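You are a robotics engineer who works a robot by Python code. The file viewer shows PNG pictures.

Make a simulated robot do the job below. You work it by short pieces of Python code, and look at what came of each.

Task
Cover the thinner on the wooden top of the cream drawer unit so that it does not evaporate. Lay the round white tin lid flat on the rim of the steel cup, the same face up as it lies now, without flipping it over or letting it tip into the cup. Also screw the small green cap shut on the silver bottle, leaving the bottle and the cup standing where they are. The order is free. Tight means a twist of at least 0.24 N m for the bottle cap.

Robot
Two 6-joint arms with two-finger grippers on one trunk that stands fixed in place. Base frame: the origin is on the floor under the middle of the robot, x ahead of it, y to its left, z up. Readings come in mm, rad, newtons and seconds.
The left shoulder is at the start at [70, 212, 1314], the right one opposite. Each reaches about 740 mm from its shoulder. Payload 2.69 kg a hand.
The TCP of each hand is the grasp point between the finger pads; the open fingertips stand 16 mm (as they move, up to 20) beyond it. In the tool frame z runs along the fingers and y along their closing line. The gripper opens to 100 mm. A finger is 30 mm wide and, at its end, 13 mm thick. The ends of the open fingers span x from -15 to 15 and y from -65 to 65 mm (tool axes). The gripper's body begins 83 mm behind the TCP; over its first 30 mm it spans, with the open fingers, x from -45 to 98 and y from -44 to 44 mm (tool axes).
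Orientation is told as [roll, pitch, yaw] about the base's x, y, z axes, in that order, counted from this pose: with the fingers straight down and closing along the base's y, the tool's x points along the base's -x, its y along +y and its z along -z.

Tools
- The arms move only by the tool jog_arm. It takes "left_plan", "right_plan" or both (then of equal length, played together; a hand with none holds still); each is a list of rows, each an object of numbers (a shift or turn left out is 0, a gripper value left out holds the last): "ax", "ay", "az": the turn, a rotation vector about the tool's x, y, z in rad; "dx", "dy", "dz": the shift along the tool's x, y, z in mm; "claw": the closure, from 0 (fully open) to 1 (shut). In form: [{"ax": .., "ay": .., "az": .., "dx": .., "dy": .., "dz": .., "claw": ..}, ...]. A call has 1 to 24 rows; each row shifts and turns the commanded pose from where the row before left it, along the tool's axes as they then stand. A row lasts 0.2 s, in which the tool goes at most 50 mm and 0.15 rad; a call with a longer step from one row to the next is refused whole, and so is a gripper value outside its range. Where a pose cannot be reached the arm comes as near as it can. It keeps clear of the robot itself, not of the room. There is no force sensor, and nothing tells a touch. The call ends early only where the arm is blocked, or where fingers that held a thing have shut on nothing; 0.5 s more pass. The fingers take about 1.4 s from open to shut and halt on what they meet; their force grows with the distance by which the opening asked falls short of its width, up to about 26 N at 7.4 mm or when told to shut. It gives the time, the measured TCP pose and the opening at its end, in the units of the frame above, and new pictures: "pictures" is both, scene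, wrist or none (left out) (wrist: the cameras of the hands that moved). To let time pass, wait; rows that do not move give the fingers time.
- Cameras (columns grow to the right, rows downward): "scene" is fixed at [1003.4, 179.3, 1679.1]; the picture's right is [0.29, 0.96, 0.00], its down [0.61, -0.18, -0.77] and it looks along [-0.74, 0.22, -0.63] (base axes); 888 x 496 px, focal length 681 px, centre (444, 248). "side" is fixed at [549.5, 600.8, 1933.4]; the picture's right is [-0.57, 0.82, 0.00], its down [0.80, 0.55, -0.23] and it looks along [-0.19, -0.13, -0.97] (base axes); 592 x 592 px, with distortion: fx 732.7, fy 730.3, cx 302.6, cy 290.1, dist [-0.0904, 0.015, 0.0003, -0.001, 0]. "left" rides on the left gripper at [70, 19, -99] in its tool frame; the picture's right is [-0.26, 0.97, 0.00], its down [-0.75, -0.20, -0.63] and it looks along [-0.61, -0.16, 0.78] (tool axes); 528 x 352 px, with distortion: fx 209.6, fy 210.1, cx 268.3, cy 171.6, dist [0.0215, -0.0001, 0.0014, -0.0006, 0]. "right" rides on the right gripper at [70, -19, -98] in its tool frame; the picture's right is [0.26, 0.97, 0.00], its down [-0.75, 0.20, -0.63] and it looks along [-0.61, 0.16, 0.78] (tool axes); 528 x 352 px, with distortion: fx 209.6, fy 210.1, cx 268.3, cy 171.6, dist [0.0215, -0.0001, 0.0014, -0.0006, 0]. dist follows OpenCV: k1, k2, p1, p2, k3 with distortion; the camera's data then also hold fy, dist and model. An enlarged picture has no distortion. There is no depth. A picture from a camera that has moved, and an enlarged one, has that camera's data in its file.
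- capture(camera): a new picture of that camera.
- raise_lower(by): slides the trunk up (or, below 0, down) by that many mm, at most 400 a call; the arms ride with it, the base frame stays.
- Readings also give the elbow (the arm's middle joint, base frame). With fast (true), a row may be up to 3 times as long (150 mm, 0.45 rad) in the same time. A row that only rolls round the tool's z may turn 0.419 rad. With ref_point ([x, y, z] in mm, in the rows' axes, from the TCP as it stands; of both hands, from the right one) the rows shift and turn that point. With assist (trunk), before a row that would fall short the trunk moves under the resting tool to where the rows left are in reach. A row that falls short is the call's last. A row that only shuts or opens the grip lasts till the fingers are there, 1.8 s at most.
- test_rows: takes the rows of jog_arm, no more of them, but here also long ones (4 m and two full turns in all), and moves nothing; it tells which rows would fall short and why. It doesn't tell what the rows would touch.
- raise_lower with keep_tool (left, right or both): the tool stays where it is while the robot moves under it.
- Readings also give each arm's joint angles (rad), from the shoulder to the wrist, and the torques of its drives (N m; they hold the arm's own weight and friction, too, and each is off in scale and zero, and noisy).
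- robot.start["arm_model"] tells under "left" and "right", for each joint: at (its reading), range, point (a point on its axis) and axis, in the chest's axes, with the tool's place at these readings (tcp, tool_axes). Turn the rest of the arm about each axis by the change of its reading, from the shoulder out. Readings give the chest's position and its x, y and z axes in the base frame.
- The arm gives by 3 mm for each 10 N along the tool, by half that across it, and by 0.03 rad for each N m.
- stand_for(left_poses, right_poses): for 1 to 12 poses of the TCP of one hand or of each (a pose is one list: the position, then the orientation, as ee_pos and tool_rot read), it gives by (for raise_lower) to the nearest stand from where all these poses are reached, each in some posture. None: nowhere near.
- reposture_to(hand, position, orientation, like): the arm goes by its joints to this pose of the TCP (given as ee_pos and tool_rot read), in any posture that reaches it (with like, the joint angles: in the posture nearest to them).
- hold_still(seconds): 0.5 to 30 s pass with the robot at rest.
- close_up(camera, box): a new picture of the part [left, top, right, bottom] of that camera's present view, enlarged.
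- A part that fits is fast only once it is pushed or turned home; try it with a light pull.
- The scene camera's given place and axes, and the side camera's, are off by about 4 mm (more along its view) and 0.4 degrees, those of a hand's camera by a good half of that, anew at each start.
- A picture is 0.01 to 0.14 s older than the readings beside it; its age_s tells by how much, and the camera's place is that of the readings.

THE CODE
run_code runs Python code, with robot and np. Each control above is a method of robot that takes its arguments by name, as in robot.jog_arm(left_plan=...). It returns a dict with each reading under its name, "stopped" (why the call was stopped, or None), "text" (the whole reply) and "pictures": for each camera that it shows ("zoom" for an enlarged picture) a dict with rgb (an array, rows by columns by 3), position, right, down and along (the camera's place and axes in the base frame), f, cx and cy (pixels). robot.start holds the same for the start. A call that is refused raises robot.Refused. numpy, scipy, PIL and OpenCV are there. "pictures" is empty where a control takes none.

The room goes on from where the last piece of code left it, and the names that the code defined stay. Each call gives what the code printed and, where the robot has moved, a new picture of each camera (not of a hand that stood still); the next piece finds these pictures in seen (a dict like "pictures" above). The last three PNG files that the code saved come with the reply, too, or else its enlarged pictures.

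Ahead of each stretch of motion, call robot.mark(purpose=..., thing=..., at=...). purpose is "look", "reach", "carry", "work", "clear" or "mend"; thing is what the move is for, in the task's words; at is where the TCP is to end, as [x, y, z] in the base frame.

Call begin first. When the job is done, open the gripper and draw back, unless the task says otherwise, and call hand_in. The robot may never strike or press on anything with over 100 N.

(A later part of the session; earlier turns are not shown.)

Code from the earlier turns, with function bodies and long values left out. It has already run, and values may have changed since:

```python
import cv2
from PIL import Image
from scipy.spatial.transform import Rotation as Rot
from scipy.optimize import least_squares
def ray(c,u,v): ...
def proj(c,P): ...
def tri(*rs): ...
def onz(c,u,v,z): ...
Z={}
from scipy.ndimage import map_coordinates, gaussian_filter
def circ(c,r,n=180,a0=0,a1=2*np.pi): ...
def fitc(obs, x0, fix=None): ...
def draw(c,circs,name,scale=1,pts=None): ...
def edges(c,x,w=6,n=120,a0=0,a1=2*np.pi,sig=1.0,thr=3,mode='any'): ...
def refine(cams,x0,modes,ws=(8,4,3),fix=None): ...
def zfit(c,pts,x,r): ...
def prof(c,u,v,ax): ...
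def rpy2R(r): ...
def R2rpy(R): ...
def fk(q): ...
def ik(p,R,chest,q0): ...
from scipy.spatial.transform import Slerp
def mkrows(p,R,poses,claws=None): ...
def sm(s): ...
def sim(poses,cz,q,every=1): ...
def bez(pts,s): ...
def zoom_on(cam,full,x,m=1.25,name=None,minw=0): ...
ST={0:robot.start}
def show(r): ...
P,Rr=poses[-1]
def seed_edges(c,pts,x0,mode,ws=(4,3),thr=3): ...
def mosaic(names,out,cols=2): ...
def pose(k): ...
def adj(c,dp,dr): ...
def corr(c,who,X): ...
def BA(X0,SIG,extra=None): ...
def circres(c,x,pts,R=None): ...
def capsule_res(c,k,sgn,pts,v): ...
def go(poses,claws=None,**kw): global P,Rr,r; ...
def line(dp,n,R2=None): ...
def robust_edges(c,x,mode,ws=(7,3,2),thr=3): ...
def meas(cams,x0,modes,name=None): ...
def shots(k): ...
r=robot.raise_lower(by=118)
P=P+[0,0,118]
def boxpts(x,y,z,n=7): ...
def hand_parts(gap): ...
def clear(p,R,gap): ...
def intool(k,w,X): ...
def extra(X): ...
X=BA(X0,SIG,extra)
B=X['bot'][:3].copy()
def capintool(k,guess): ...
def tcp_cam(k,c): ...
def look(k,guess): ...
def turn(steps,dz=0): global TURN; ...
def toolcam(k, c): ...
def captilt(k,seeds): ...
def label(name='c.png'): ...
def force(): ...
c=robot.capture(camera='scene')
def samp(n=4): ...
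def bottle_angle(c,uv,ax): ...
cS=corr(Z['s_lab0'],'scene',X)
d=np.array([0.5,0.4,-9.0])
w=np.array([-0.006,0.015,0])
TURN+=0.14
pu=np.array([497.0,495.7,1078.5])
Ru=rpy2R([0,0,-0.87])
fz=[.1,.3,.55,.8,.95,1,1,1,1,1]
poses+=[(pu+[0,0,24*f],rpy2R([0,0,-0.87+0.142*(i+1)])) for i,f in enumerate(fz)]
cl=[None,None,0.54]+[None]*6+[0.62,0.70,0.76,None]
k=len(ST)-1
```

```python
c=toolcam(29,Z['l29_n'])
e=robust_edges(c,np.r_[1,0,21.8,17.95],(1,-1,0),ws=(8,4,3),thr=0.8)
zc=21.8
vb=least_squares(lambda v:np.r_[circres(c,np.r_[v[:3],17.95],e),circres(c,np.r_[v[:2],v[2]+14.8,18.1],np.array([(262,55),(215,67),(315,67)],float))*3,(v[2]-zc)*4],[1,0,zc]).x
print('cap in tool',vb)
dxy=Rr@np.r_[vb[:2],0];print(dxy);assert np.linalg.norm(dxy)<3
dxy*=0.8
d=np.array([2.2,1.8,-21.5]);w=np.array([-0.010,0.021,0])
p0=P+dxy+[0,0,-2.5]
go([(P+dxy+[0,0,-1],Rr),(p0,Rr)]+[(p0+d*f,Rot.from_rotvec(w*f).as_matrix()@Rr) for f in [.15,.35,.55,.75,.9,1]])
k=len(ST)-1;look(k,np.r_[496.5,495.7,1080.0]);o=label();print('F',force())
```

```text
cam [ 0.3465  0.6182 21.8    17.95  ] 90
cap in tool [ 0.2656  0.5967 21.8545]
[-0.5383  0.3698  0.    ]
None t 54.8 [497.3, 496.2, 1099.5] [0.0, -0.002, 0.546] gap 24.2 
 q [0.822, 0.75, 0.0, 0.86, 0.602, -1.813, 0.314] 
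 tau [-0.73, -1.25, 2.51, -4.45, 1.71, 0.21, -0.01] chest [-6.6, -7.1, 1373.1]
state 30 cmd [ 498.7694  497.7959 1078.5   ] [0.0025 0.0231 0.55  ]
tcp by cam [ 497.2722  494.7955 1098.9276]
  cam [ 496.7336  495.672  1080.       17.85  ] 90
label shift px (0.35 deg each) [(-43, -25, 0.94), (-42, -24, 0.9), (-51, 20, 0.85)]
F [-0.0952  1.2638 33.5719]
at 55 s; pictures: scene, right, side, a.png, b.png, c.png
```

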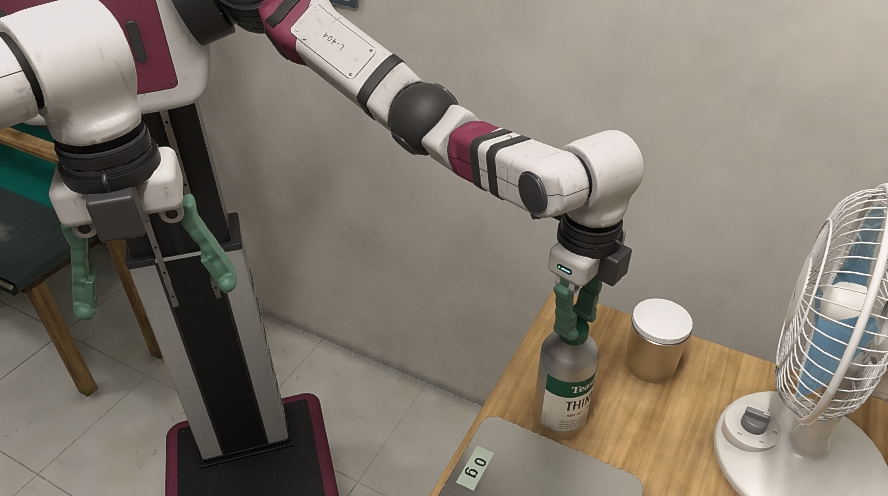

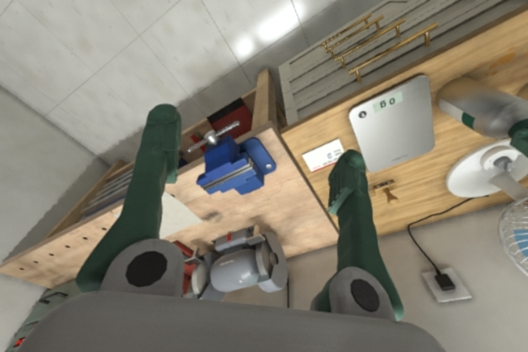

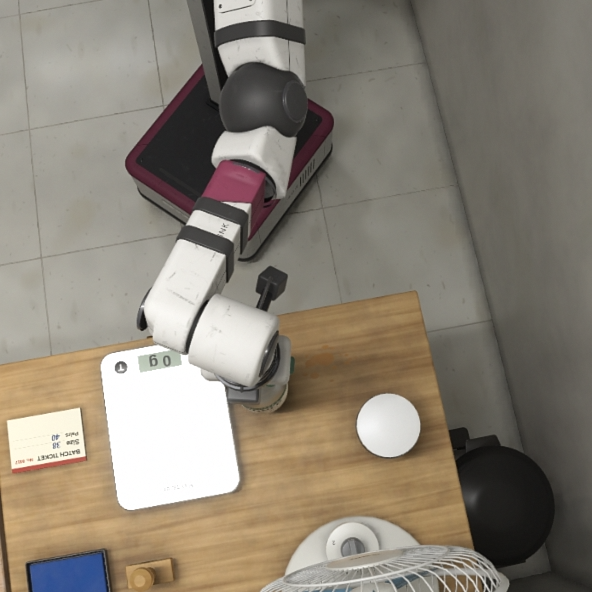

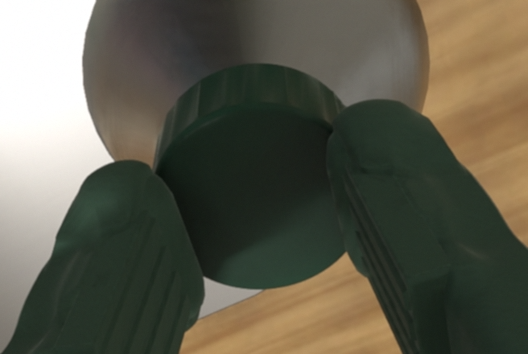

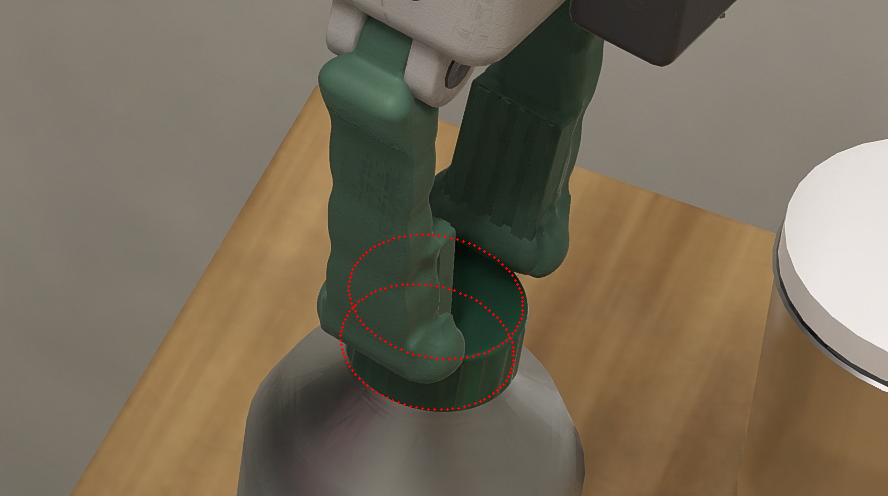

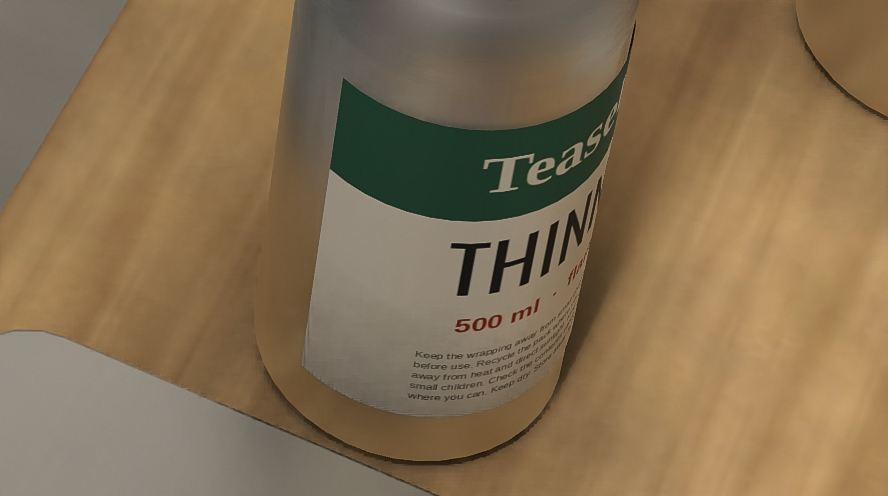

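```python
robot.mark(purpose="work",thing="small green cap",at=[497,495.3,1099])
d=np.array([0.3,0.4,-3.5]);w=np.array([-0.002,0.004,0])
go([(P+d*f,Rot.from_rotvec(w*f).as_matrix()@Rr@Rot.from_rotvec([0,0,ai]).as_matrix()) for f,ai in zip([.7,1,1,1],[0.01,.05,.11,.16])])
k=len(ST)-1;print('F',force())
T31=samp(3)
look(k,np.r_[496.5,495.7,1080.0]);o=label()
ims=[(255*(cv2.resize(Z[n]['rgb'][50:190,140:370],None,fx=4,fy=3,interpolation=cv2.INTER_CUBIC)/255.*2).clip(0,1)).astype(np.uint8) for n in ['l30_n',f'l{k}_n']]
Image.fromarray(np.vstack(ims)).save('a.png')
```

```text
stopped in row 4 (left hand): the arm was blocked; the commanded pose is now the measured one t 56.3 [501.9, 500.6, 1101.4] [-0.009, 0.004, 0.416] gap 24.2 
 q [0.834, 0.761, 0.0, 0.857, 0.613, -1.82, 0.178] 
 tau [8.44, 6.06, 1.85, 0.18, -0.85, 0.38, 0.0] chest [-0.9, -1.3, 1372.5]
state 31 cmd [ 499.0694  498.1959 1075.    ] [-0.0016  0.0277  0.39  ]
F [-1.0772 -1.2973 11.2992]
[-0.03  0.09  0.01] [ 8.8033  6.6967  2.1567  0.14   -0.83    0.3733  0.0233]
tcp by cam [ 502.6585  498.3711 1101.6714]
  cam [ 497.9173  497.8102 1080.       17.85  ] 64
label shift px (0.35 deg each) [(-28, -23, 0.93), (-31, -23, 0.88), (-42, 23, 0.83)]
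at 58 s; pictures: scene, right, left, side, b.png, c.png, a.png
```

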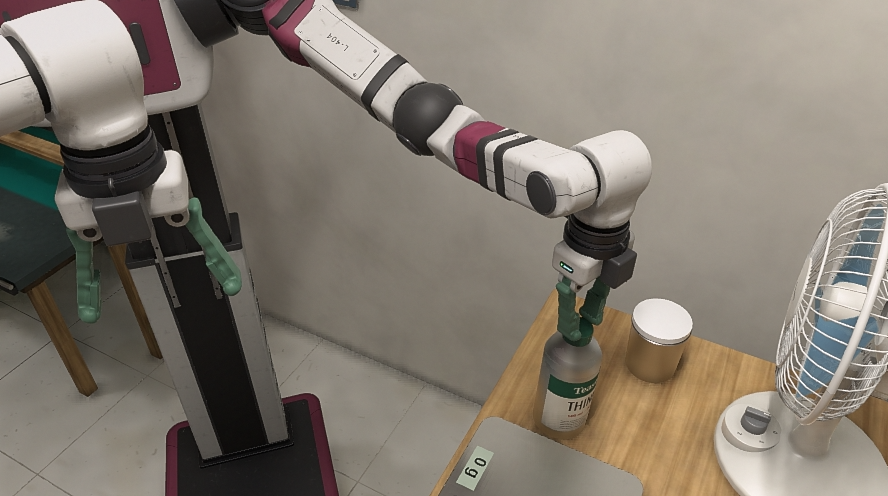

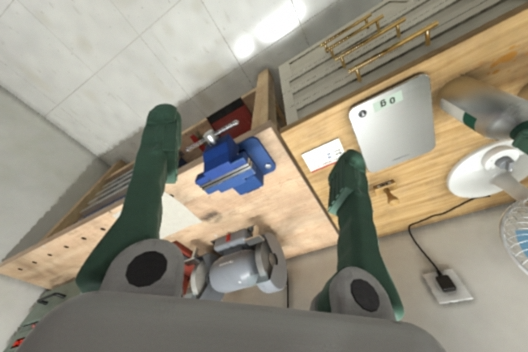

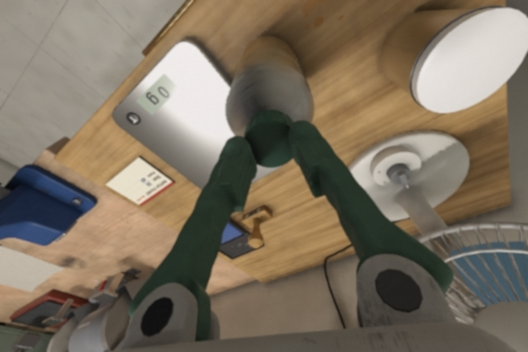

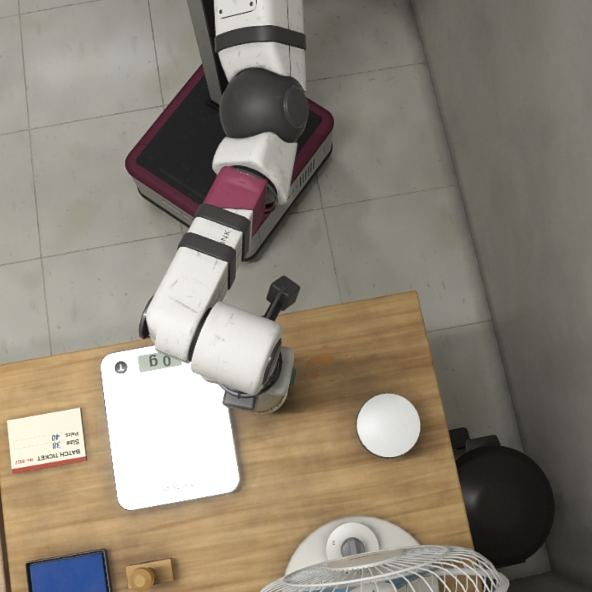

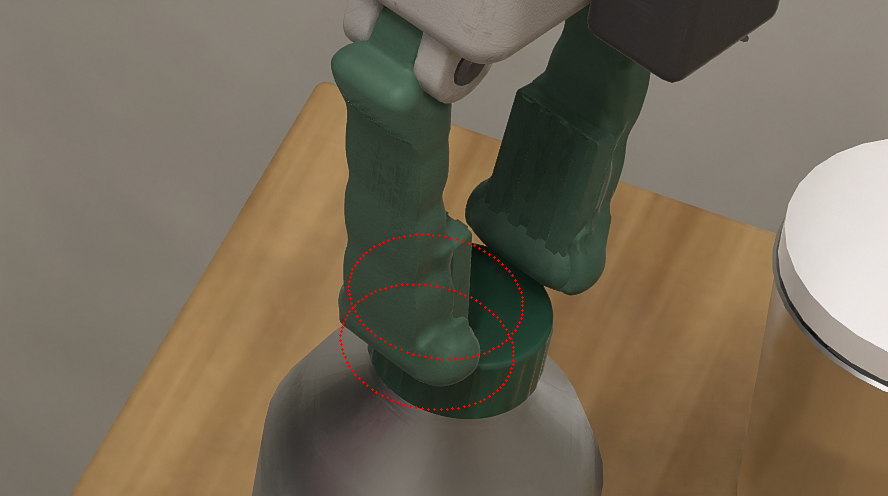

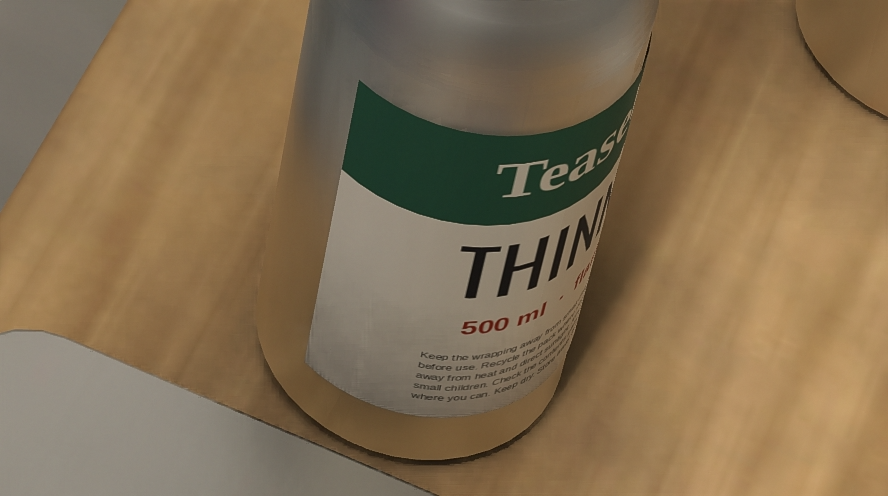

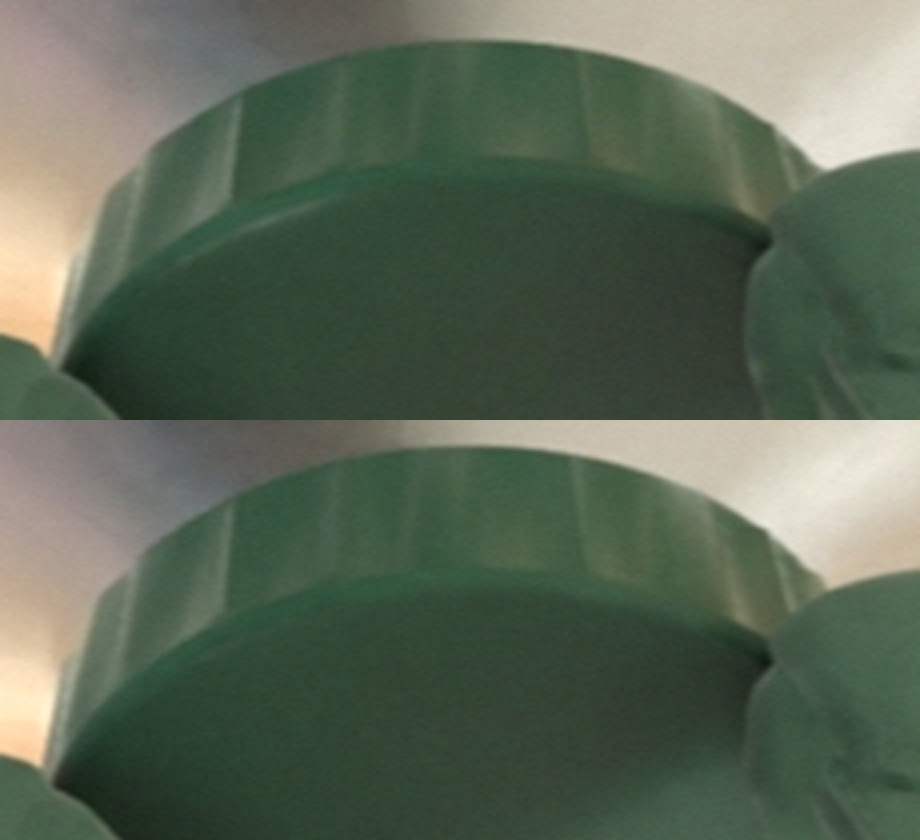

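```python
robot.mark(purpose="mend",thing="small green cap",at=[497,495.3,1099])
P=np.array([503.5,501.0,1094.6]);Rr=Rot.from_rotvec([-0.008,0.008,0]).as_matrix()@rpy2R([0,0,0.416])
p0=P+[-6.0,-4.6,-1.5];d=np.array([498.7,497.6,1080.0])-p0;w=np.array([-0.002,0.012,0])
go([(P+(p0-P)*.5,Rr),(p0,Rr)]+[(p0+d*f,Rot.from_rotvec(w*f).as_matrix()@Rr) for f in [.2,.55,.85,1]])
k=len(ST)-1;look(k,np.r_[496.7,495.7,1080.0]);o=label();print('F',force())
```

```text
None t 59.5 [497.1, 495.9, 1099.3] [0.0, -0.001, 0.413] gap 24.2 
 q [0.82, 0.752, 0.0, 0.866, 0.606, -1.815, 0.18] 
 tau [0.36, 0.13, 1.81, -3.73, 1.26, 0.06, 0.06] chest [-6.4, -6.5, 1372.2]
state 32 cmd [ 498.7  497.6 1080. ] [-0.0011  0.0223  0.416 ]
tcp by cam [ 497.6864  497.7626 1099.5566]
  cam [ 496.748   495.9496 1080.       17.85  ] 89
label shift px (0.35 deg each) [(-43, -25, 0.93), (-42, -25, 0.9), (-51, 20, 0.84)]
F [ 0.6737  0.7721 29.8745]
at 59 s; pictures: scene, right, left, side, a.png, b.png, c.png
```

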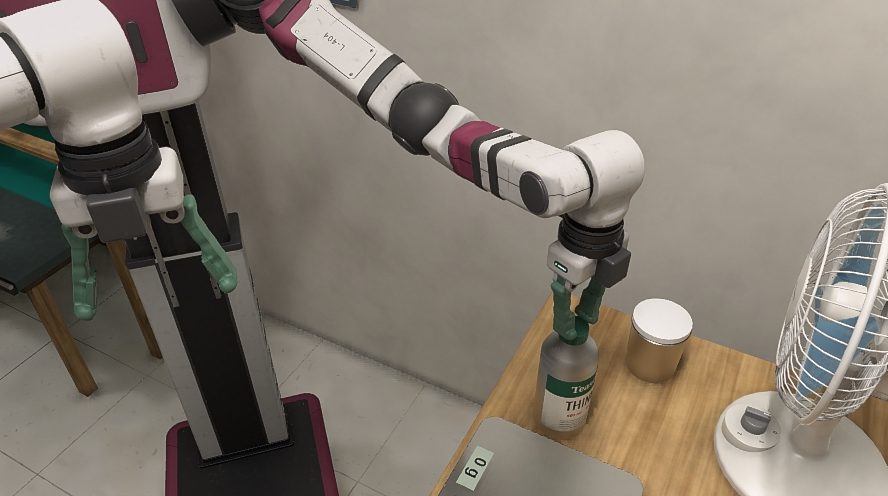

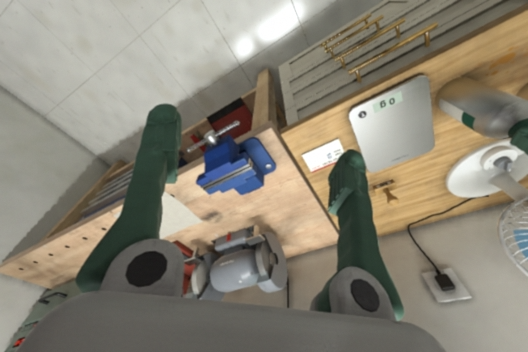

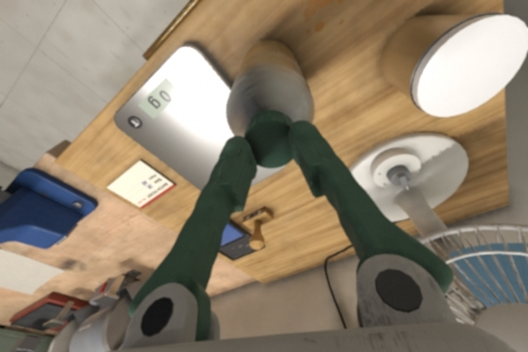

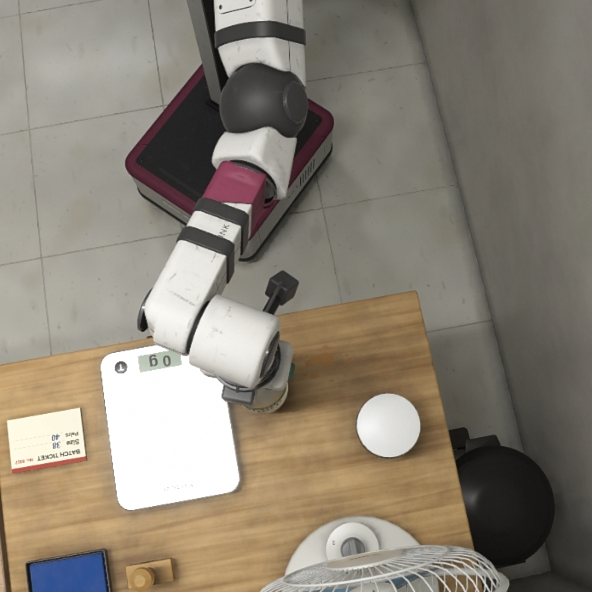

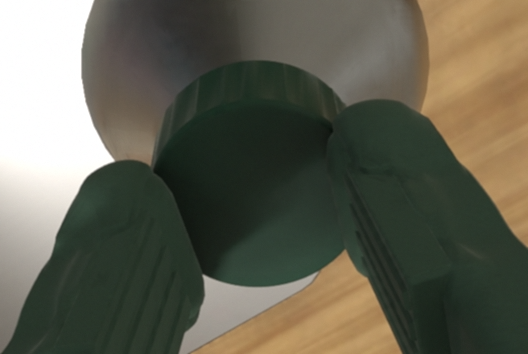

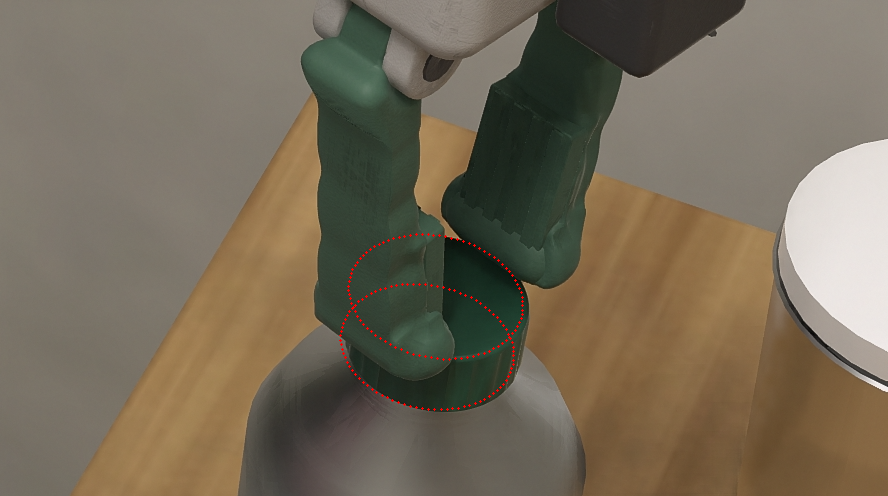

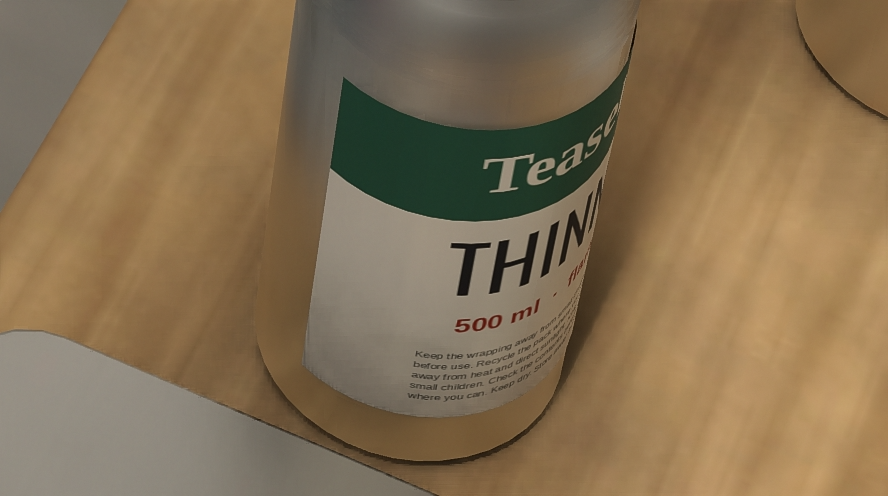

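```python
robot.mark(purpose="work",thing="small green cap",at=[497,495.5,1099])
def twist(angs,d=(0,0,0)):
    global k
    k0=len(ST)-1;d=np.array(d,float)
    go([(P+d,Rot.from_rotvec([0,0,0]).as_matrix()@Rr@Rot.from_rotvec([0,0,ai]).as_matrix()) for ai in angs])
    k=len(ST)-1;print('F',force())
    T=samp(3)
    look(k,np.r_[496.7,495.8,1080.0]);o=label()
    ims=[(255*(cv2.resize(Z[n]['rgb'][50:190,140:370],None,fx=4,fy=3,interpolation=cv2.INTER_CUBIC)/255.*2).clip(0,1)).astype(np.uint8) for n in [f'l{k0}_n',f'l{k}_n']]
    Image.fromarray(np.vstack(ims)).save('a.png');return T
T33=twist([.03,.09,.14],(0.1,0.1,-1.8))
```

```text
None t 60.4 [497.0, 495.8, 1099.4] [0.0, -0.002, 0.282] gap 23.7 
 q [0.822, 0.754, 0.0, 0.86, 0.606, -1.812, 0.049] 
 tau [-1.37, -0.72, 1.93, -4.77, 1.53, -0.12, -0.36] chest [-6.2, -6.3, 1372.4]
state 33 cmd [ 498.8  497.7 1078.2] [-0.0042  0.022   0.276 ]
F [ 1.6527  0.7709 33.3576]
[-0.32 -0.2  -0.21] [-1.7367 -0.87    2.06   -4.76    1.56   -0.3    -0.2433]
tcp by cam [ 499.098   494.6467 1100.3276]
  cam [ 496.3739  495.7277 1080.       17.85  ] 93
label shift px (0.35 deg each) [(-46, -28, 0.93), (-45, -27, 0.89), (-55, 19, 0.84)]
at 62 s; pictures: scene, left, side, b.png, c.png, a.png
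```

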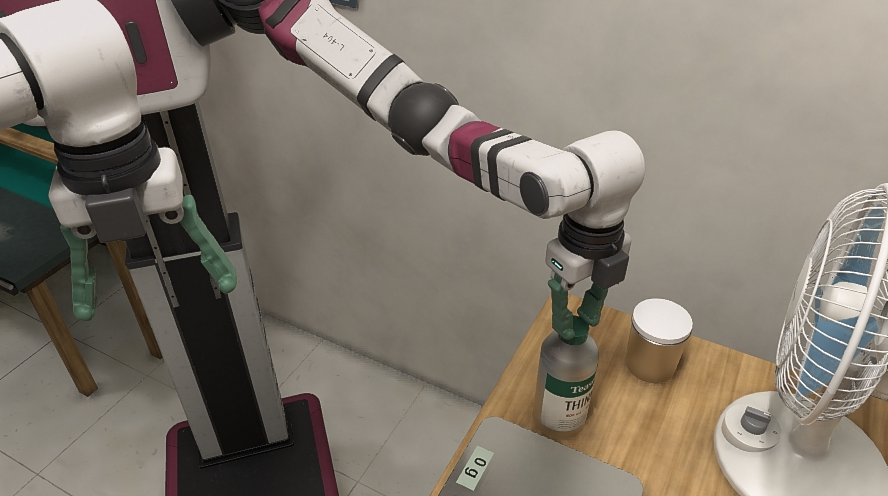

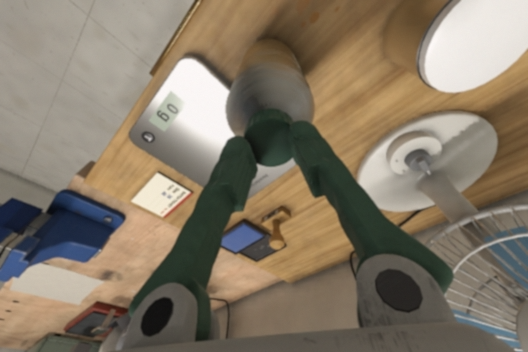

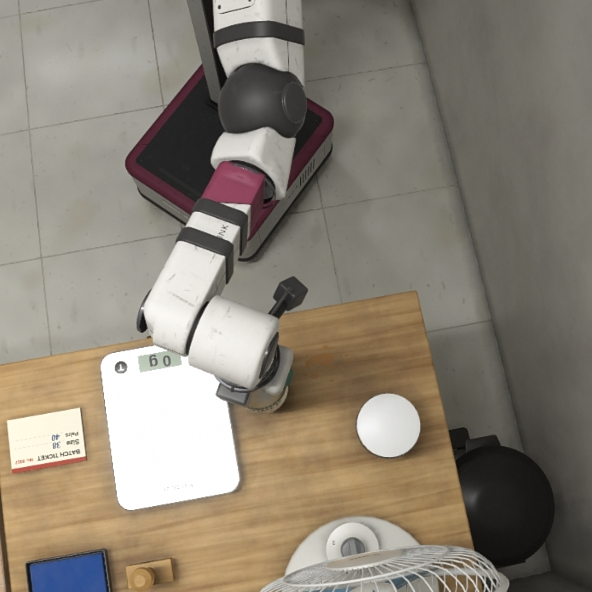

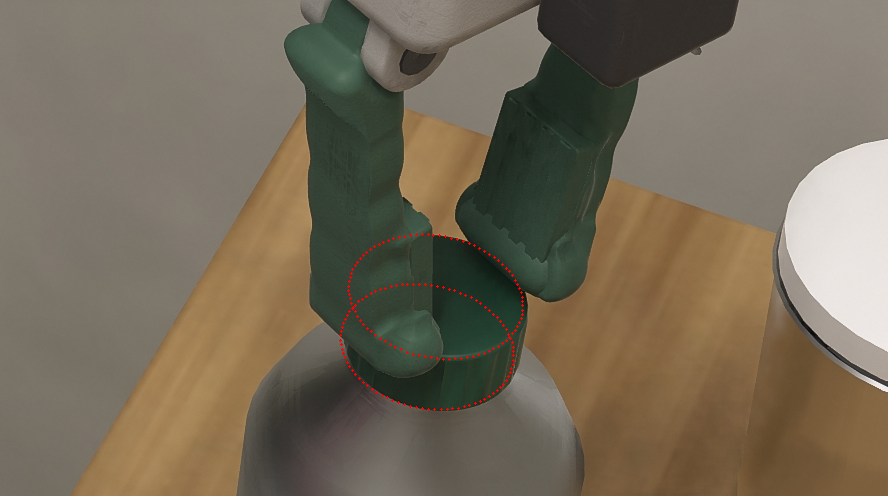

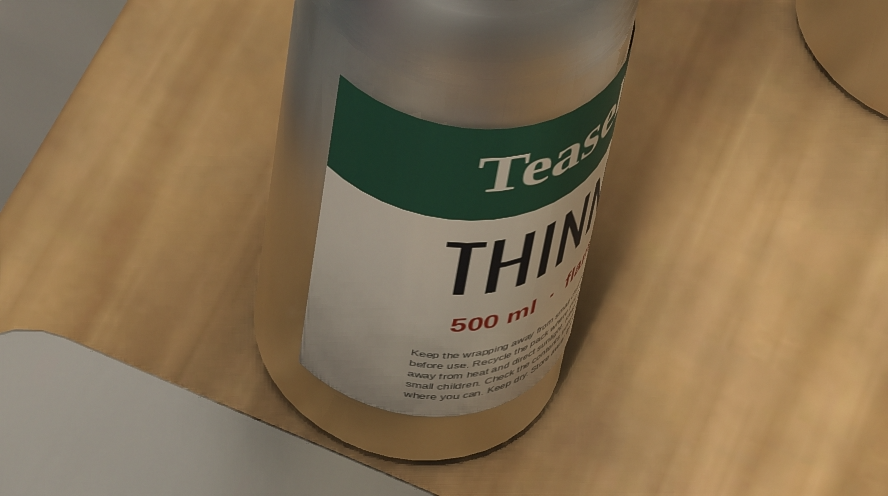

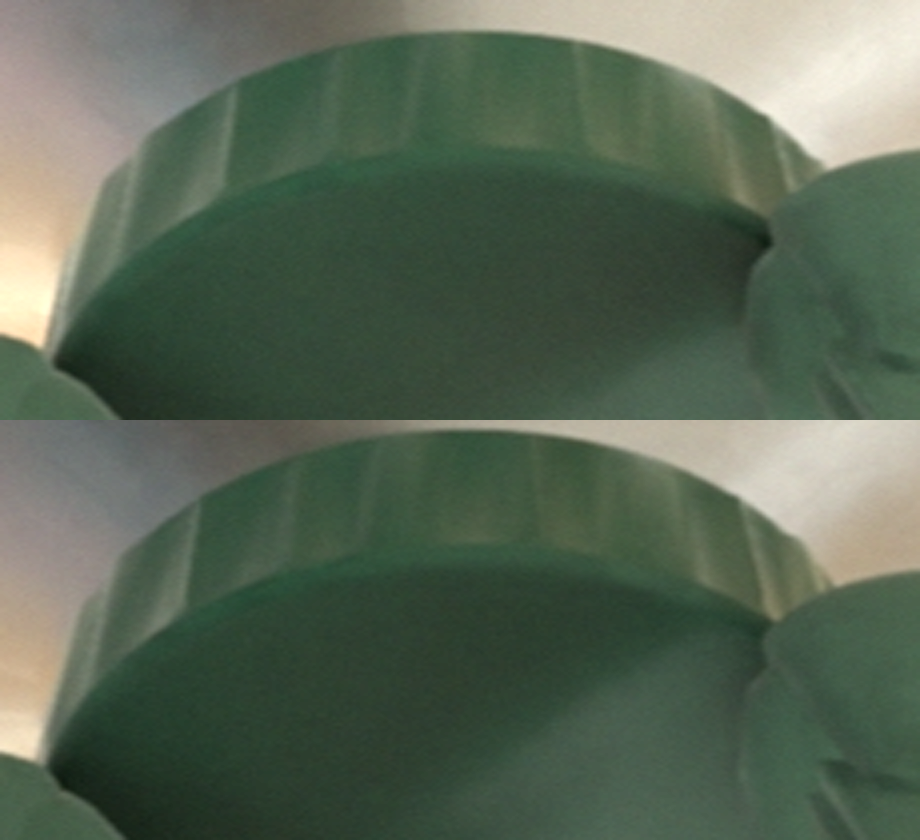

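```python
T33b=samp(5)
def knurl(k):
    c=toolcam(k,Z[f'l{k}_n'])
    e=robust_edges(c,np.r_[0.5,0,19.5,17.95],(1,-1,0),ws=(8,4,3),thr=0.8)
    xy=least_squares(lambda v:circres(c,np.r_[v,19.5,17.95],e),[0,0]).x
    g=Z[f'l{k}_n']['rgb'][...,0].astype(float);out=[]
    for z in np.arange(24,33,.5):
        uv=proj(c,circ(np.r_[xy,z],18.05,1000,np.radians(-40),np.radians(60)));out.append(map_coordinates(g,[uv[:,1],uv[:,0]],order=1))
    s=np.mean(out,0);return gaussian_filter(s,4)-gaussian_filter(s,40)
K={i:knurl(i) for i in(30,32,33)}
for a,b in[(30,32),(32,33)]:
    cc_=np.correlate(K[b],K[a][130:-130],'valid');print(a,b,'slip deg',(cc_.argmax()-130)*.1,'hand deg',np.degrees(ST[a]['left_tool_rot'][2]-ST[b]['left_tool_rot'][2]))
```

```text
[-0.16 -0.2  -0.16 -0.12 -0.05] [-1.36  -0.308  1.86  -4.688  1.404 -0.152 -0.138]
  cam [ 0.0541 -0.4595 19.5    17.95  ] 77
  cam [ 0.6383 -0.5104 19.5    17.95  ] 83
  cam [ 1.878 -0.273 19.5   17.95 ] 79
30 32 slip deg 0.1 hand deg 7.620338675239952
32 33 slip deg -5.800000000000001 hand deg 7.505747116213785
at 64 s; pictures: scene, side
```

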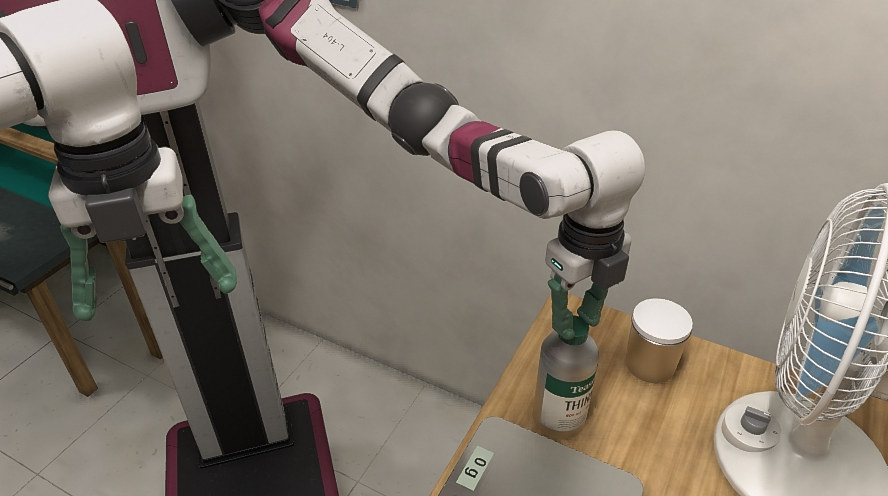

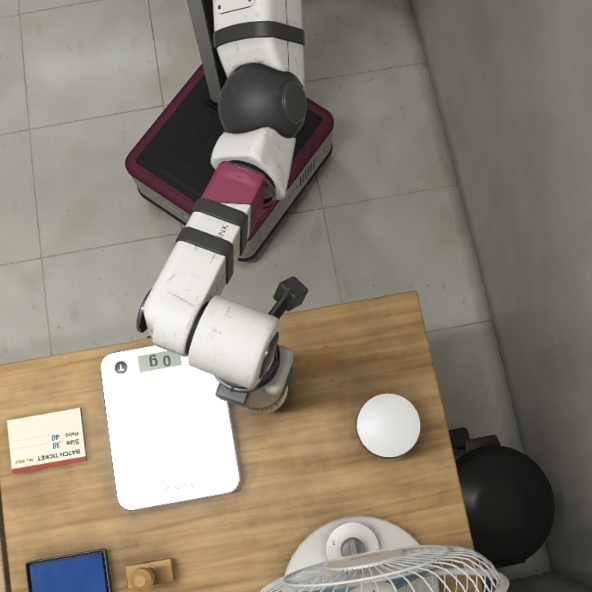

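```python
yw=R2rpy(Rr)[2]
pu=np.array([496.6,495.9,1100.5]);pe=np.array([395,520,1160.])
S_=Slerp([0,1],Rot.from_matrix([Rr,rpy2R([0,0,yw])]))
poses=[(P+(pu-P)*f,S_(f).as_matrix()) for f in [.15,.4,.65,.85,1]]
n=8
poses+=[(bez([pu,pu+[0,0,45],pe],s),rpy2R([0,-0.2*s,yw])) for s in sm(np.arange(1,n+1)/n)]
cl=[None]*6+list(np.linspace(.65,0,7))
tr=robot.test_rows(left_plan=mkrows(P,Rr,poses,cl))['text'];print(tr)
sim(poses,1372,np.array(r['left_joint angles']),2)
if tr.startswith('every'):
    robot.mark(purpose="clear",thing="small green cap",at=[395,520,1160])
    go(poses,cl)
    Z['sF']=robot.close_up(camera='scene',box=[505,290,725,440])["pictures"]["zoom"];Image.fromarray(Z['sF']['rgb']).save('a.png')
    Z['dF']=robot.close_up(camera='side',box=[220,290,440,510])["pictures"]["zoom"];Image.fromarray(Z['dF']['rgb']).save('b.png')
    label()
    cs_=[corr(Z['sF'],'scene',X),corr(Z['dF'],'side',X)]
    pl,oF=meas(cs_,np.r_[X['cup'][:3]+[0,0,11.3],X['lid'][3]],['fall','fall']);print('lid-cup',pl-X['cup'][:3])
    s=least_squares(lambda v:np.concatenate([circres(c,np.r_[v[:3],X['lid'][3]],e,Rot.from_rotvec([v[3],v[4],0]).as_matrix()) for c,e in oF]),np.r_[pl,0,0]);print('lid tilt deg',np.degrees(s.x[3:]))
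    pc,_=meas(cs_,np.r_[496.6,495.7,1080,17.87],['any',(1,-1,0)]);print('cap - first neck place',pc-B)
```

```text
every row is in reach
[ 498.  497. 1082.] [-0.    0.02  0.28] [ 0.7939  0.7397  0.      0.8751  0.6062 -1.8063  0.0509] 0.0
[ 497.  497. 1093.] [-0.    0.01  0.28] [ 0.7732  0.7567  0.      0.9551  0.6309 -1.8473  0.0842] 0.0
[ 497.  496. 1100.] [0.   0.   0.28] [ 0.762   0.7687  0.      1.0044  0.6477 -1.8729  0.1059] 0.0
[ 494.  496. 1114.] [ 0.   -0.03  0.28] [ 0.723   0.8017  0.      1.1175  0.6971 -1.9035  0.1558] 0.0
[ 471.  502. 1138.] [ 0.   -0.1   0.28] [ 0.5715  0.9304  0.      1.4129  0.8801 -1.9265  0.305 ] 0.0
[ 424.  513. 1155.] [-0.   -0.17  0.28] [ 0.2913  1.2036  0.      1.7229  1.1771 -1.7508  0.4939] 0.0
[ 395.  520. 1160.] [-0.   -0.2   0.28] [ 0.0651  1.4343  0.      1.8485  1.3493 -1.4995  0.5704] 0.0
None t 67.5 [392.4, 520.0, 1159.7] [0.002, -0.201, 0.275] gap 100.0 
 q [0.054, 1.443, 0.0, 1.85, 1.354, -1.487, 0.567] 
 tau [6.31, 11.81, 1.88, -0.86, -1.16, 0.23, 0.05] chest [-0.3, -0.1, 1372.0]
state 34 cmd [ 395.  520. 1160.] [-0.    -0.2    0.276]
label shift px (0.35 deg each) [(-48, -28, 0.92), (-47, -28, 0.88), (-57, 18, 0.84)]
  cam [449.1878 663.3725 998.3602  39.9748] 180
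  cam [449.3565 663.2016 998.3602  39.9748] 180
  joint [449.4172 663.172  998.6572] 0.2365593465798297
lid-cup [ 0.3324 -0.7516 11.597 ]
lid tilt deg [0.0106 0.0664]
  cam [ 496.0205  495.716  1080.       17.87  ] 169
  cam [ 497.0298  494.7514 1080.       17.87  ] 180
  joint [ 497.1581  494.9547 1081.3799] 0.3127870867162765
cap - first neck place [1.5665 0.0299 3.1356]
at 67 s; pictures: scene, right, left, side, a.png, b.png, c.png
```

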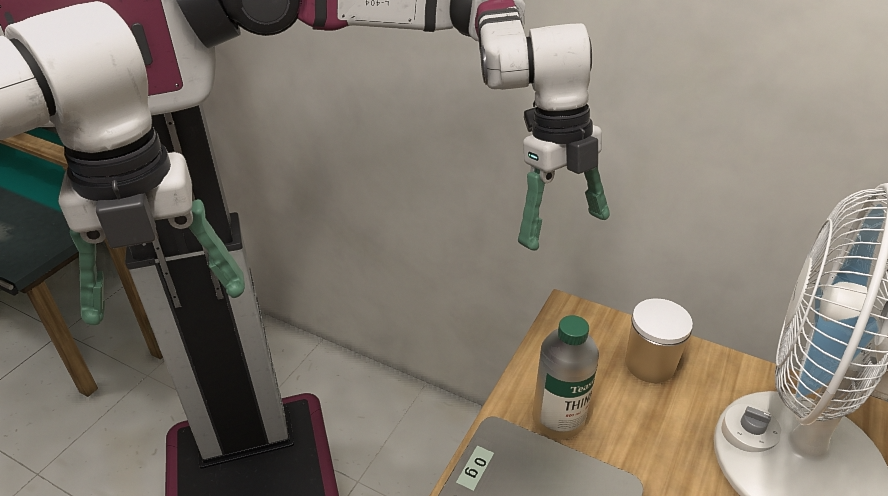

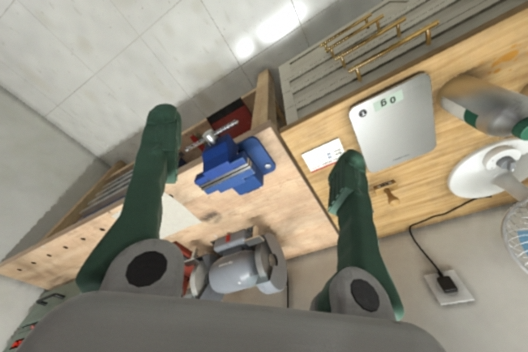

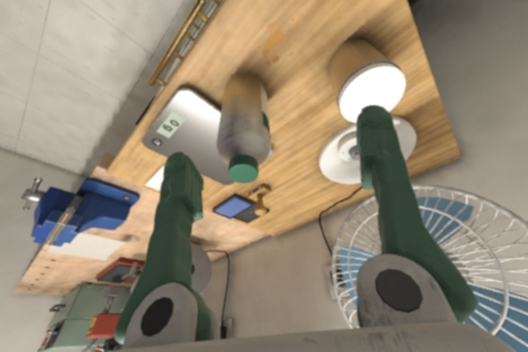

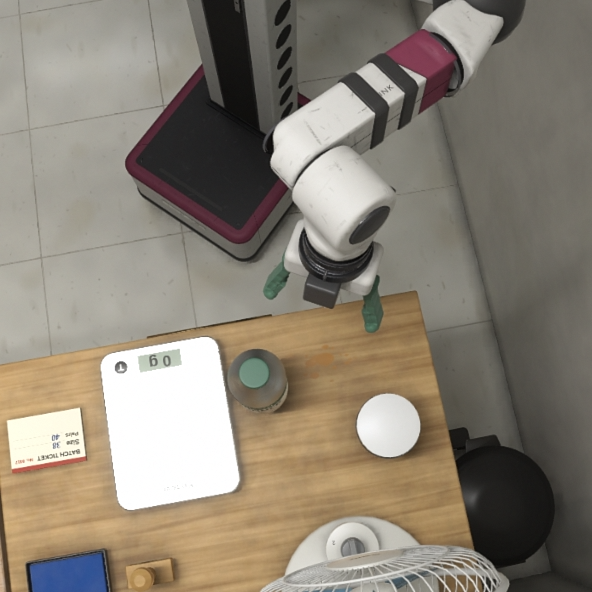

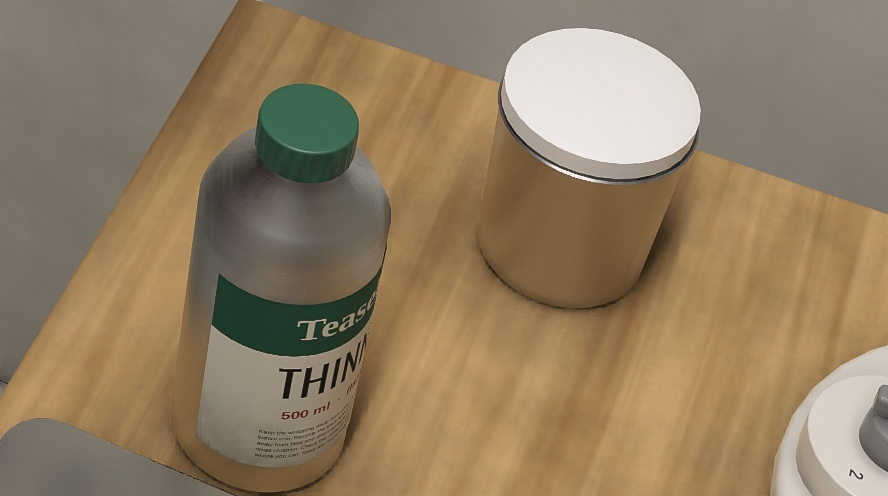

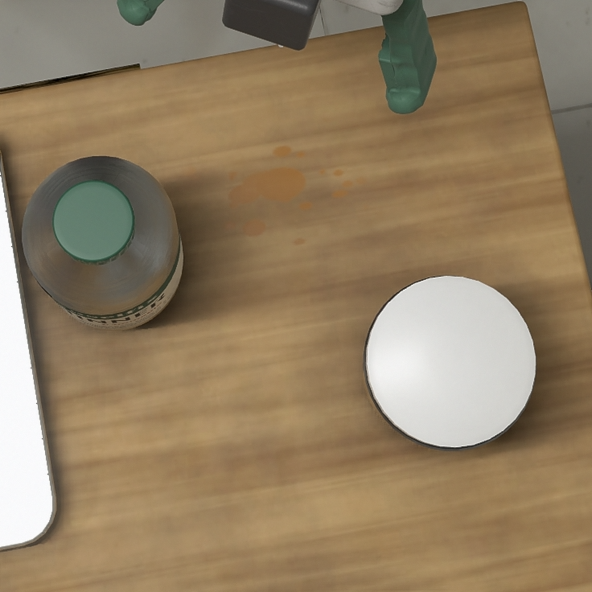

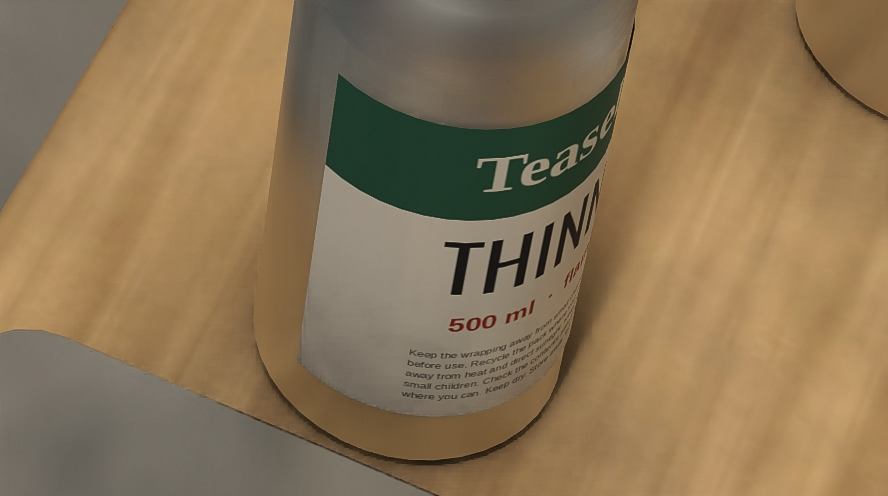

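Request:
hand_in()

```text
Handed in.
```

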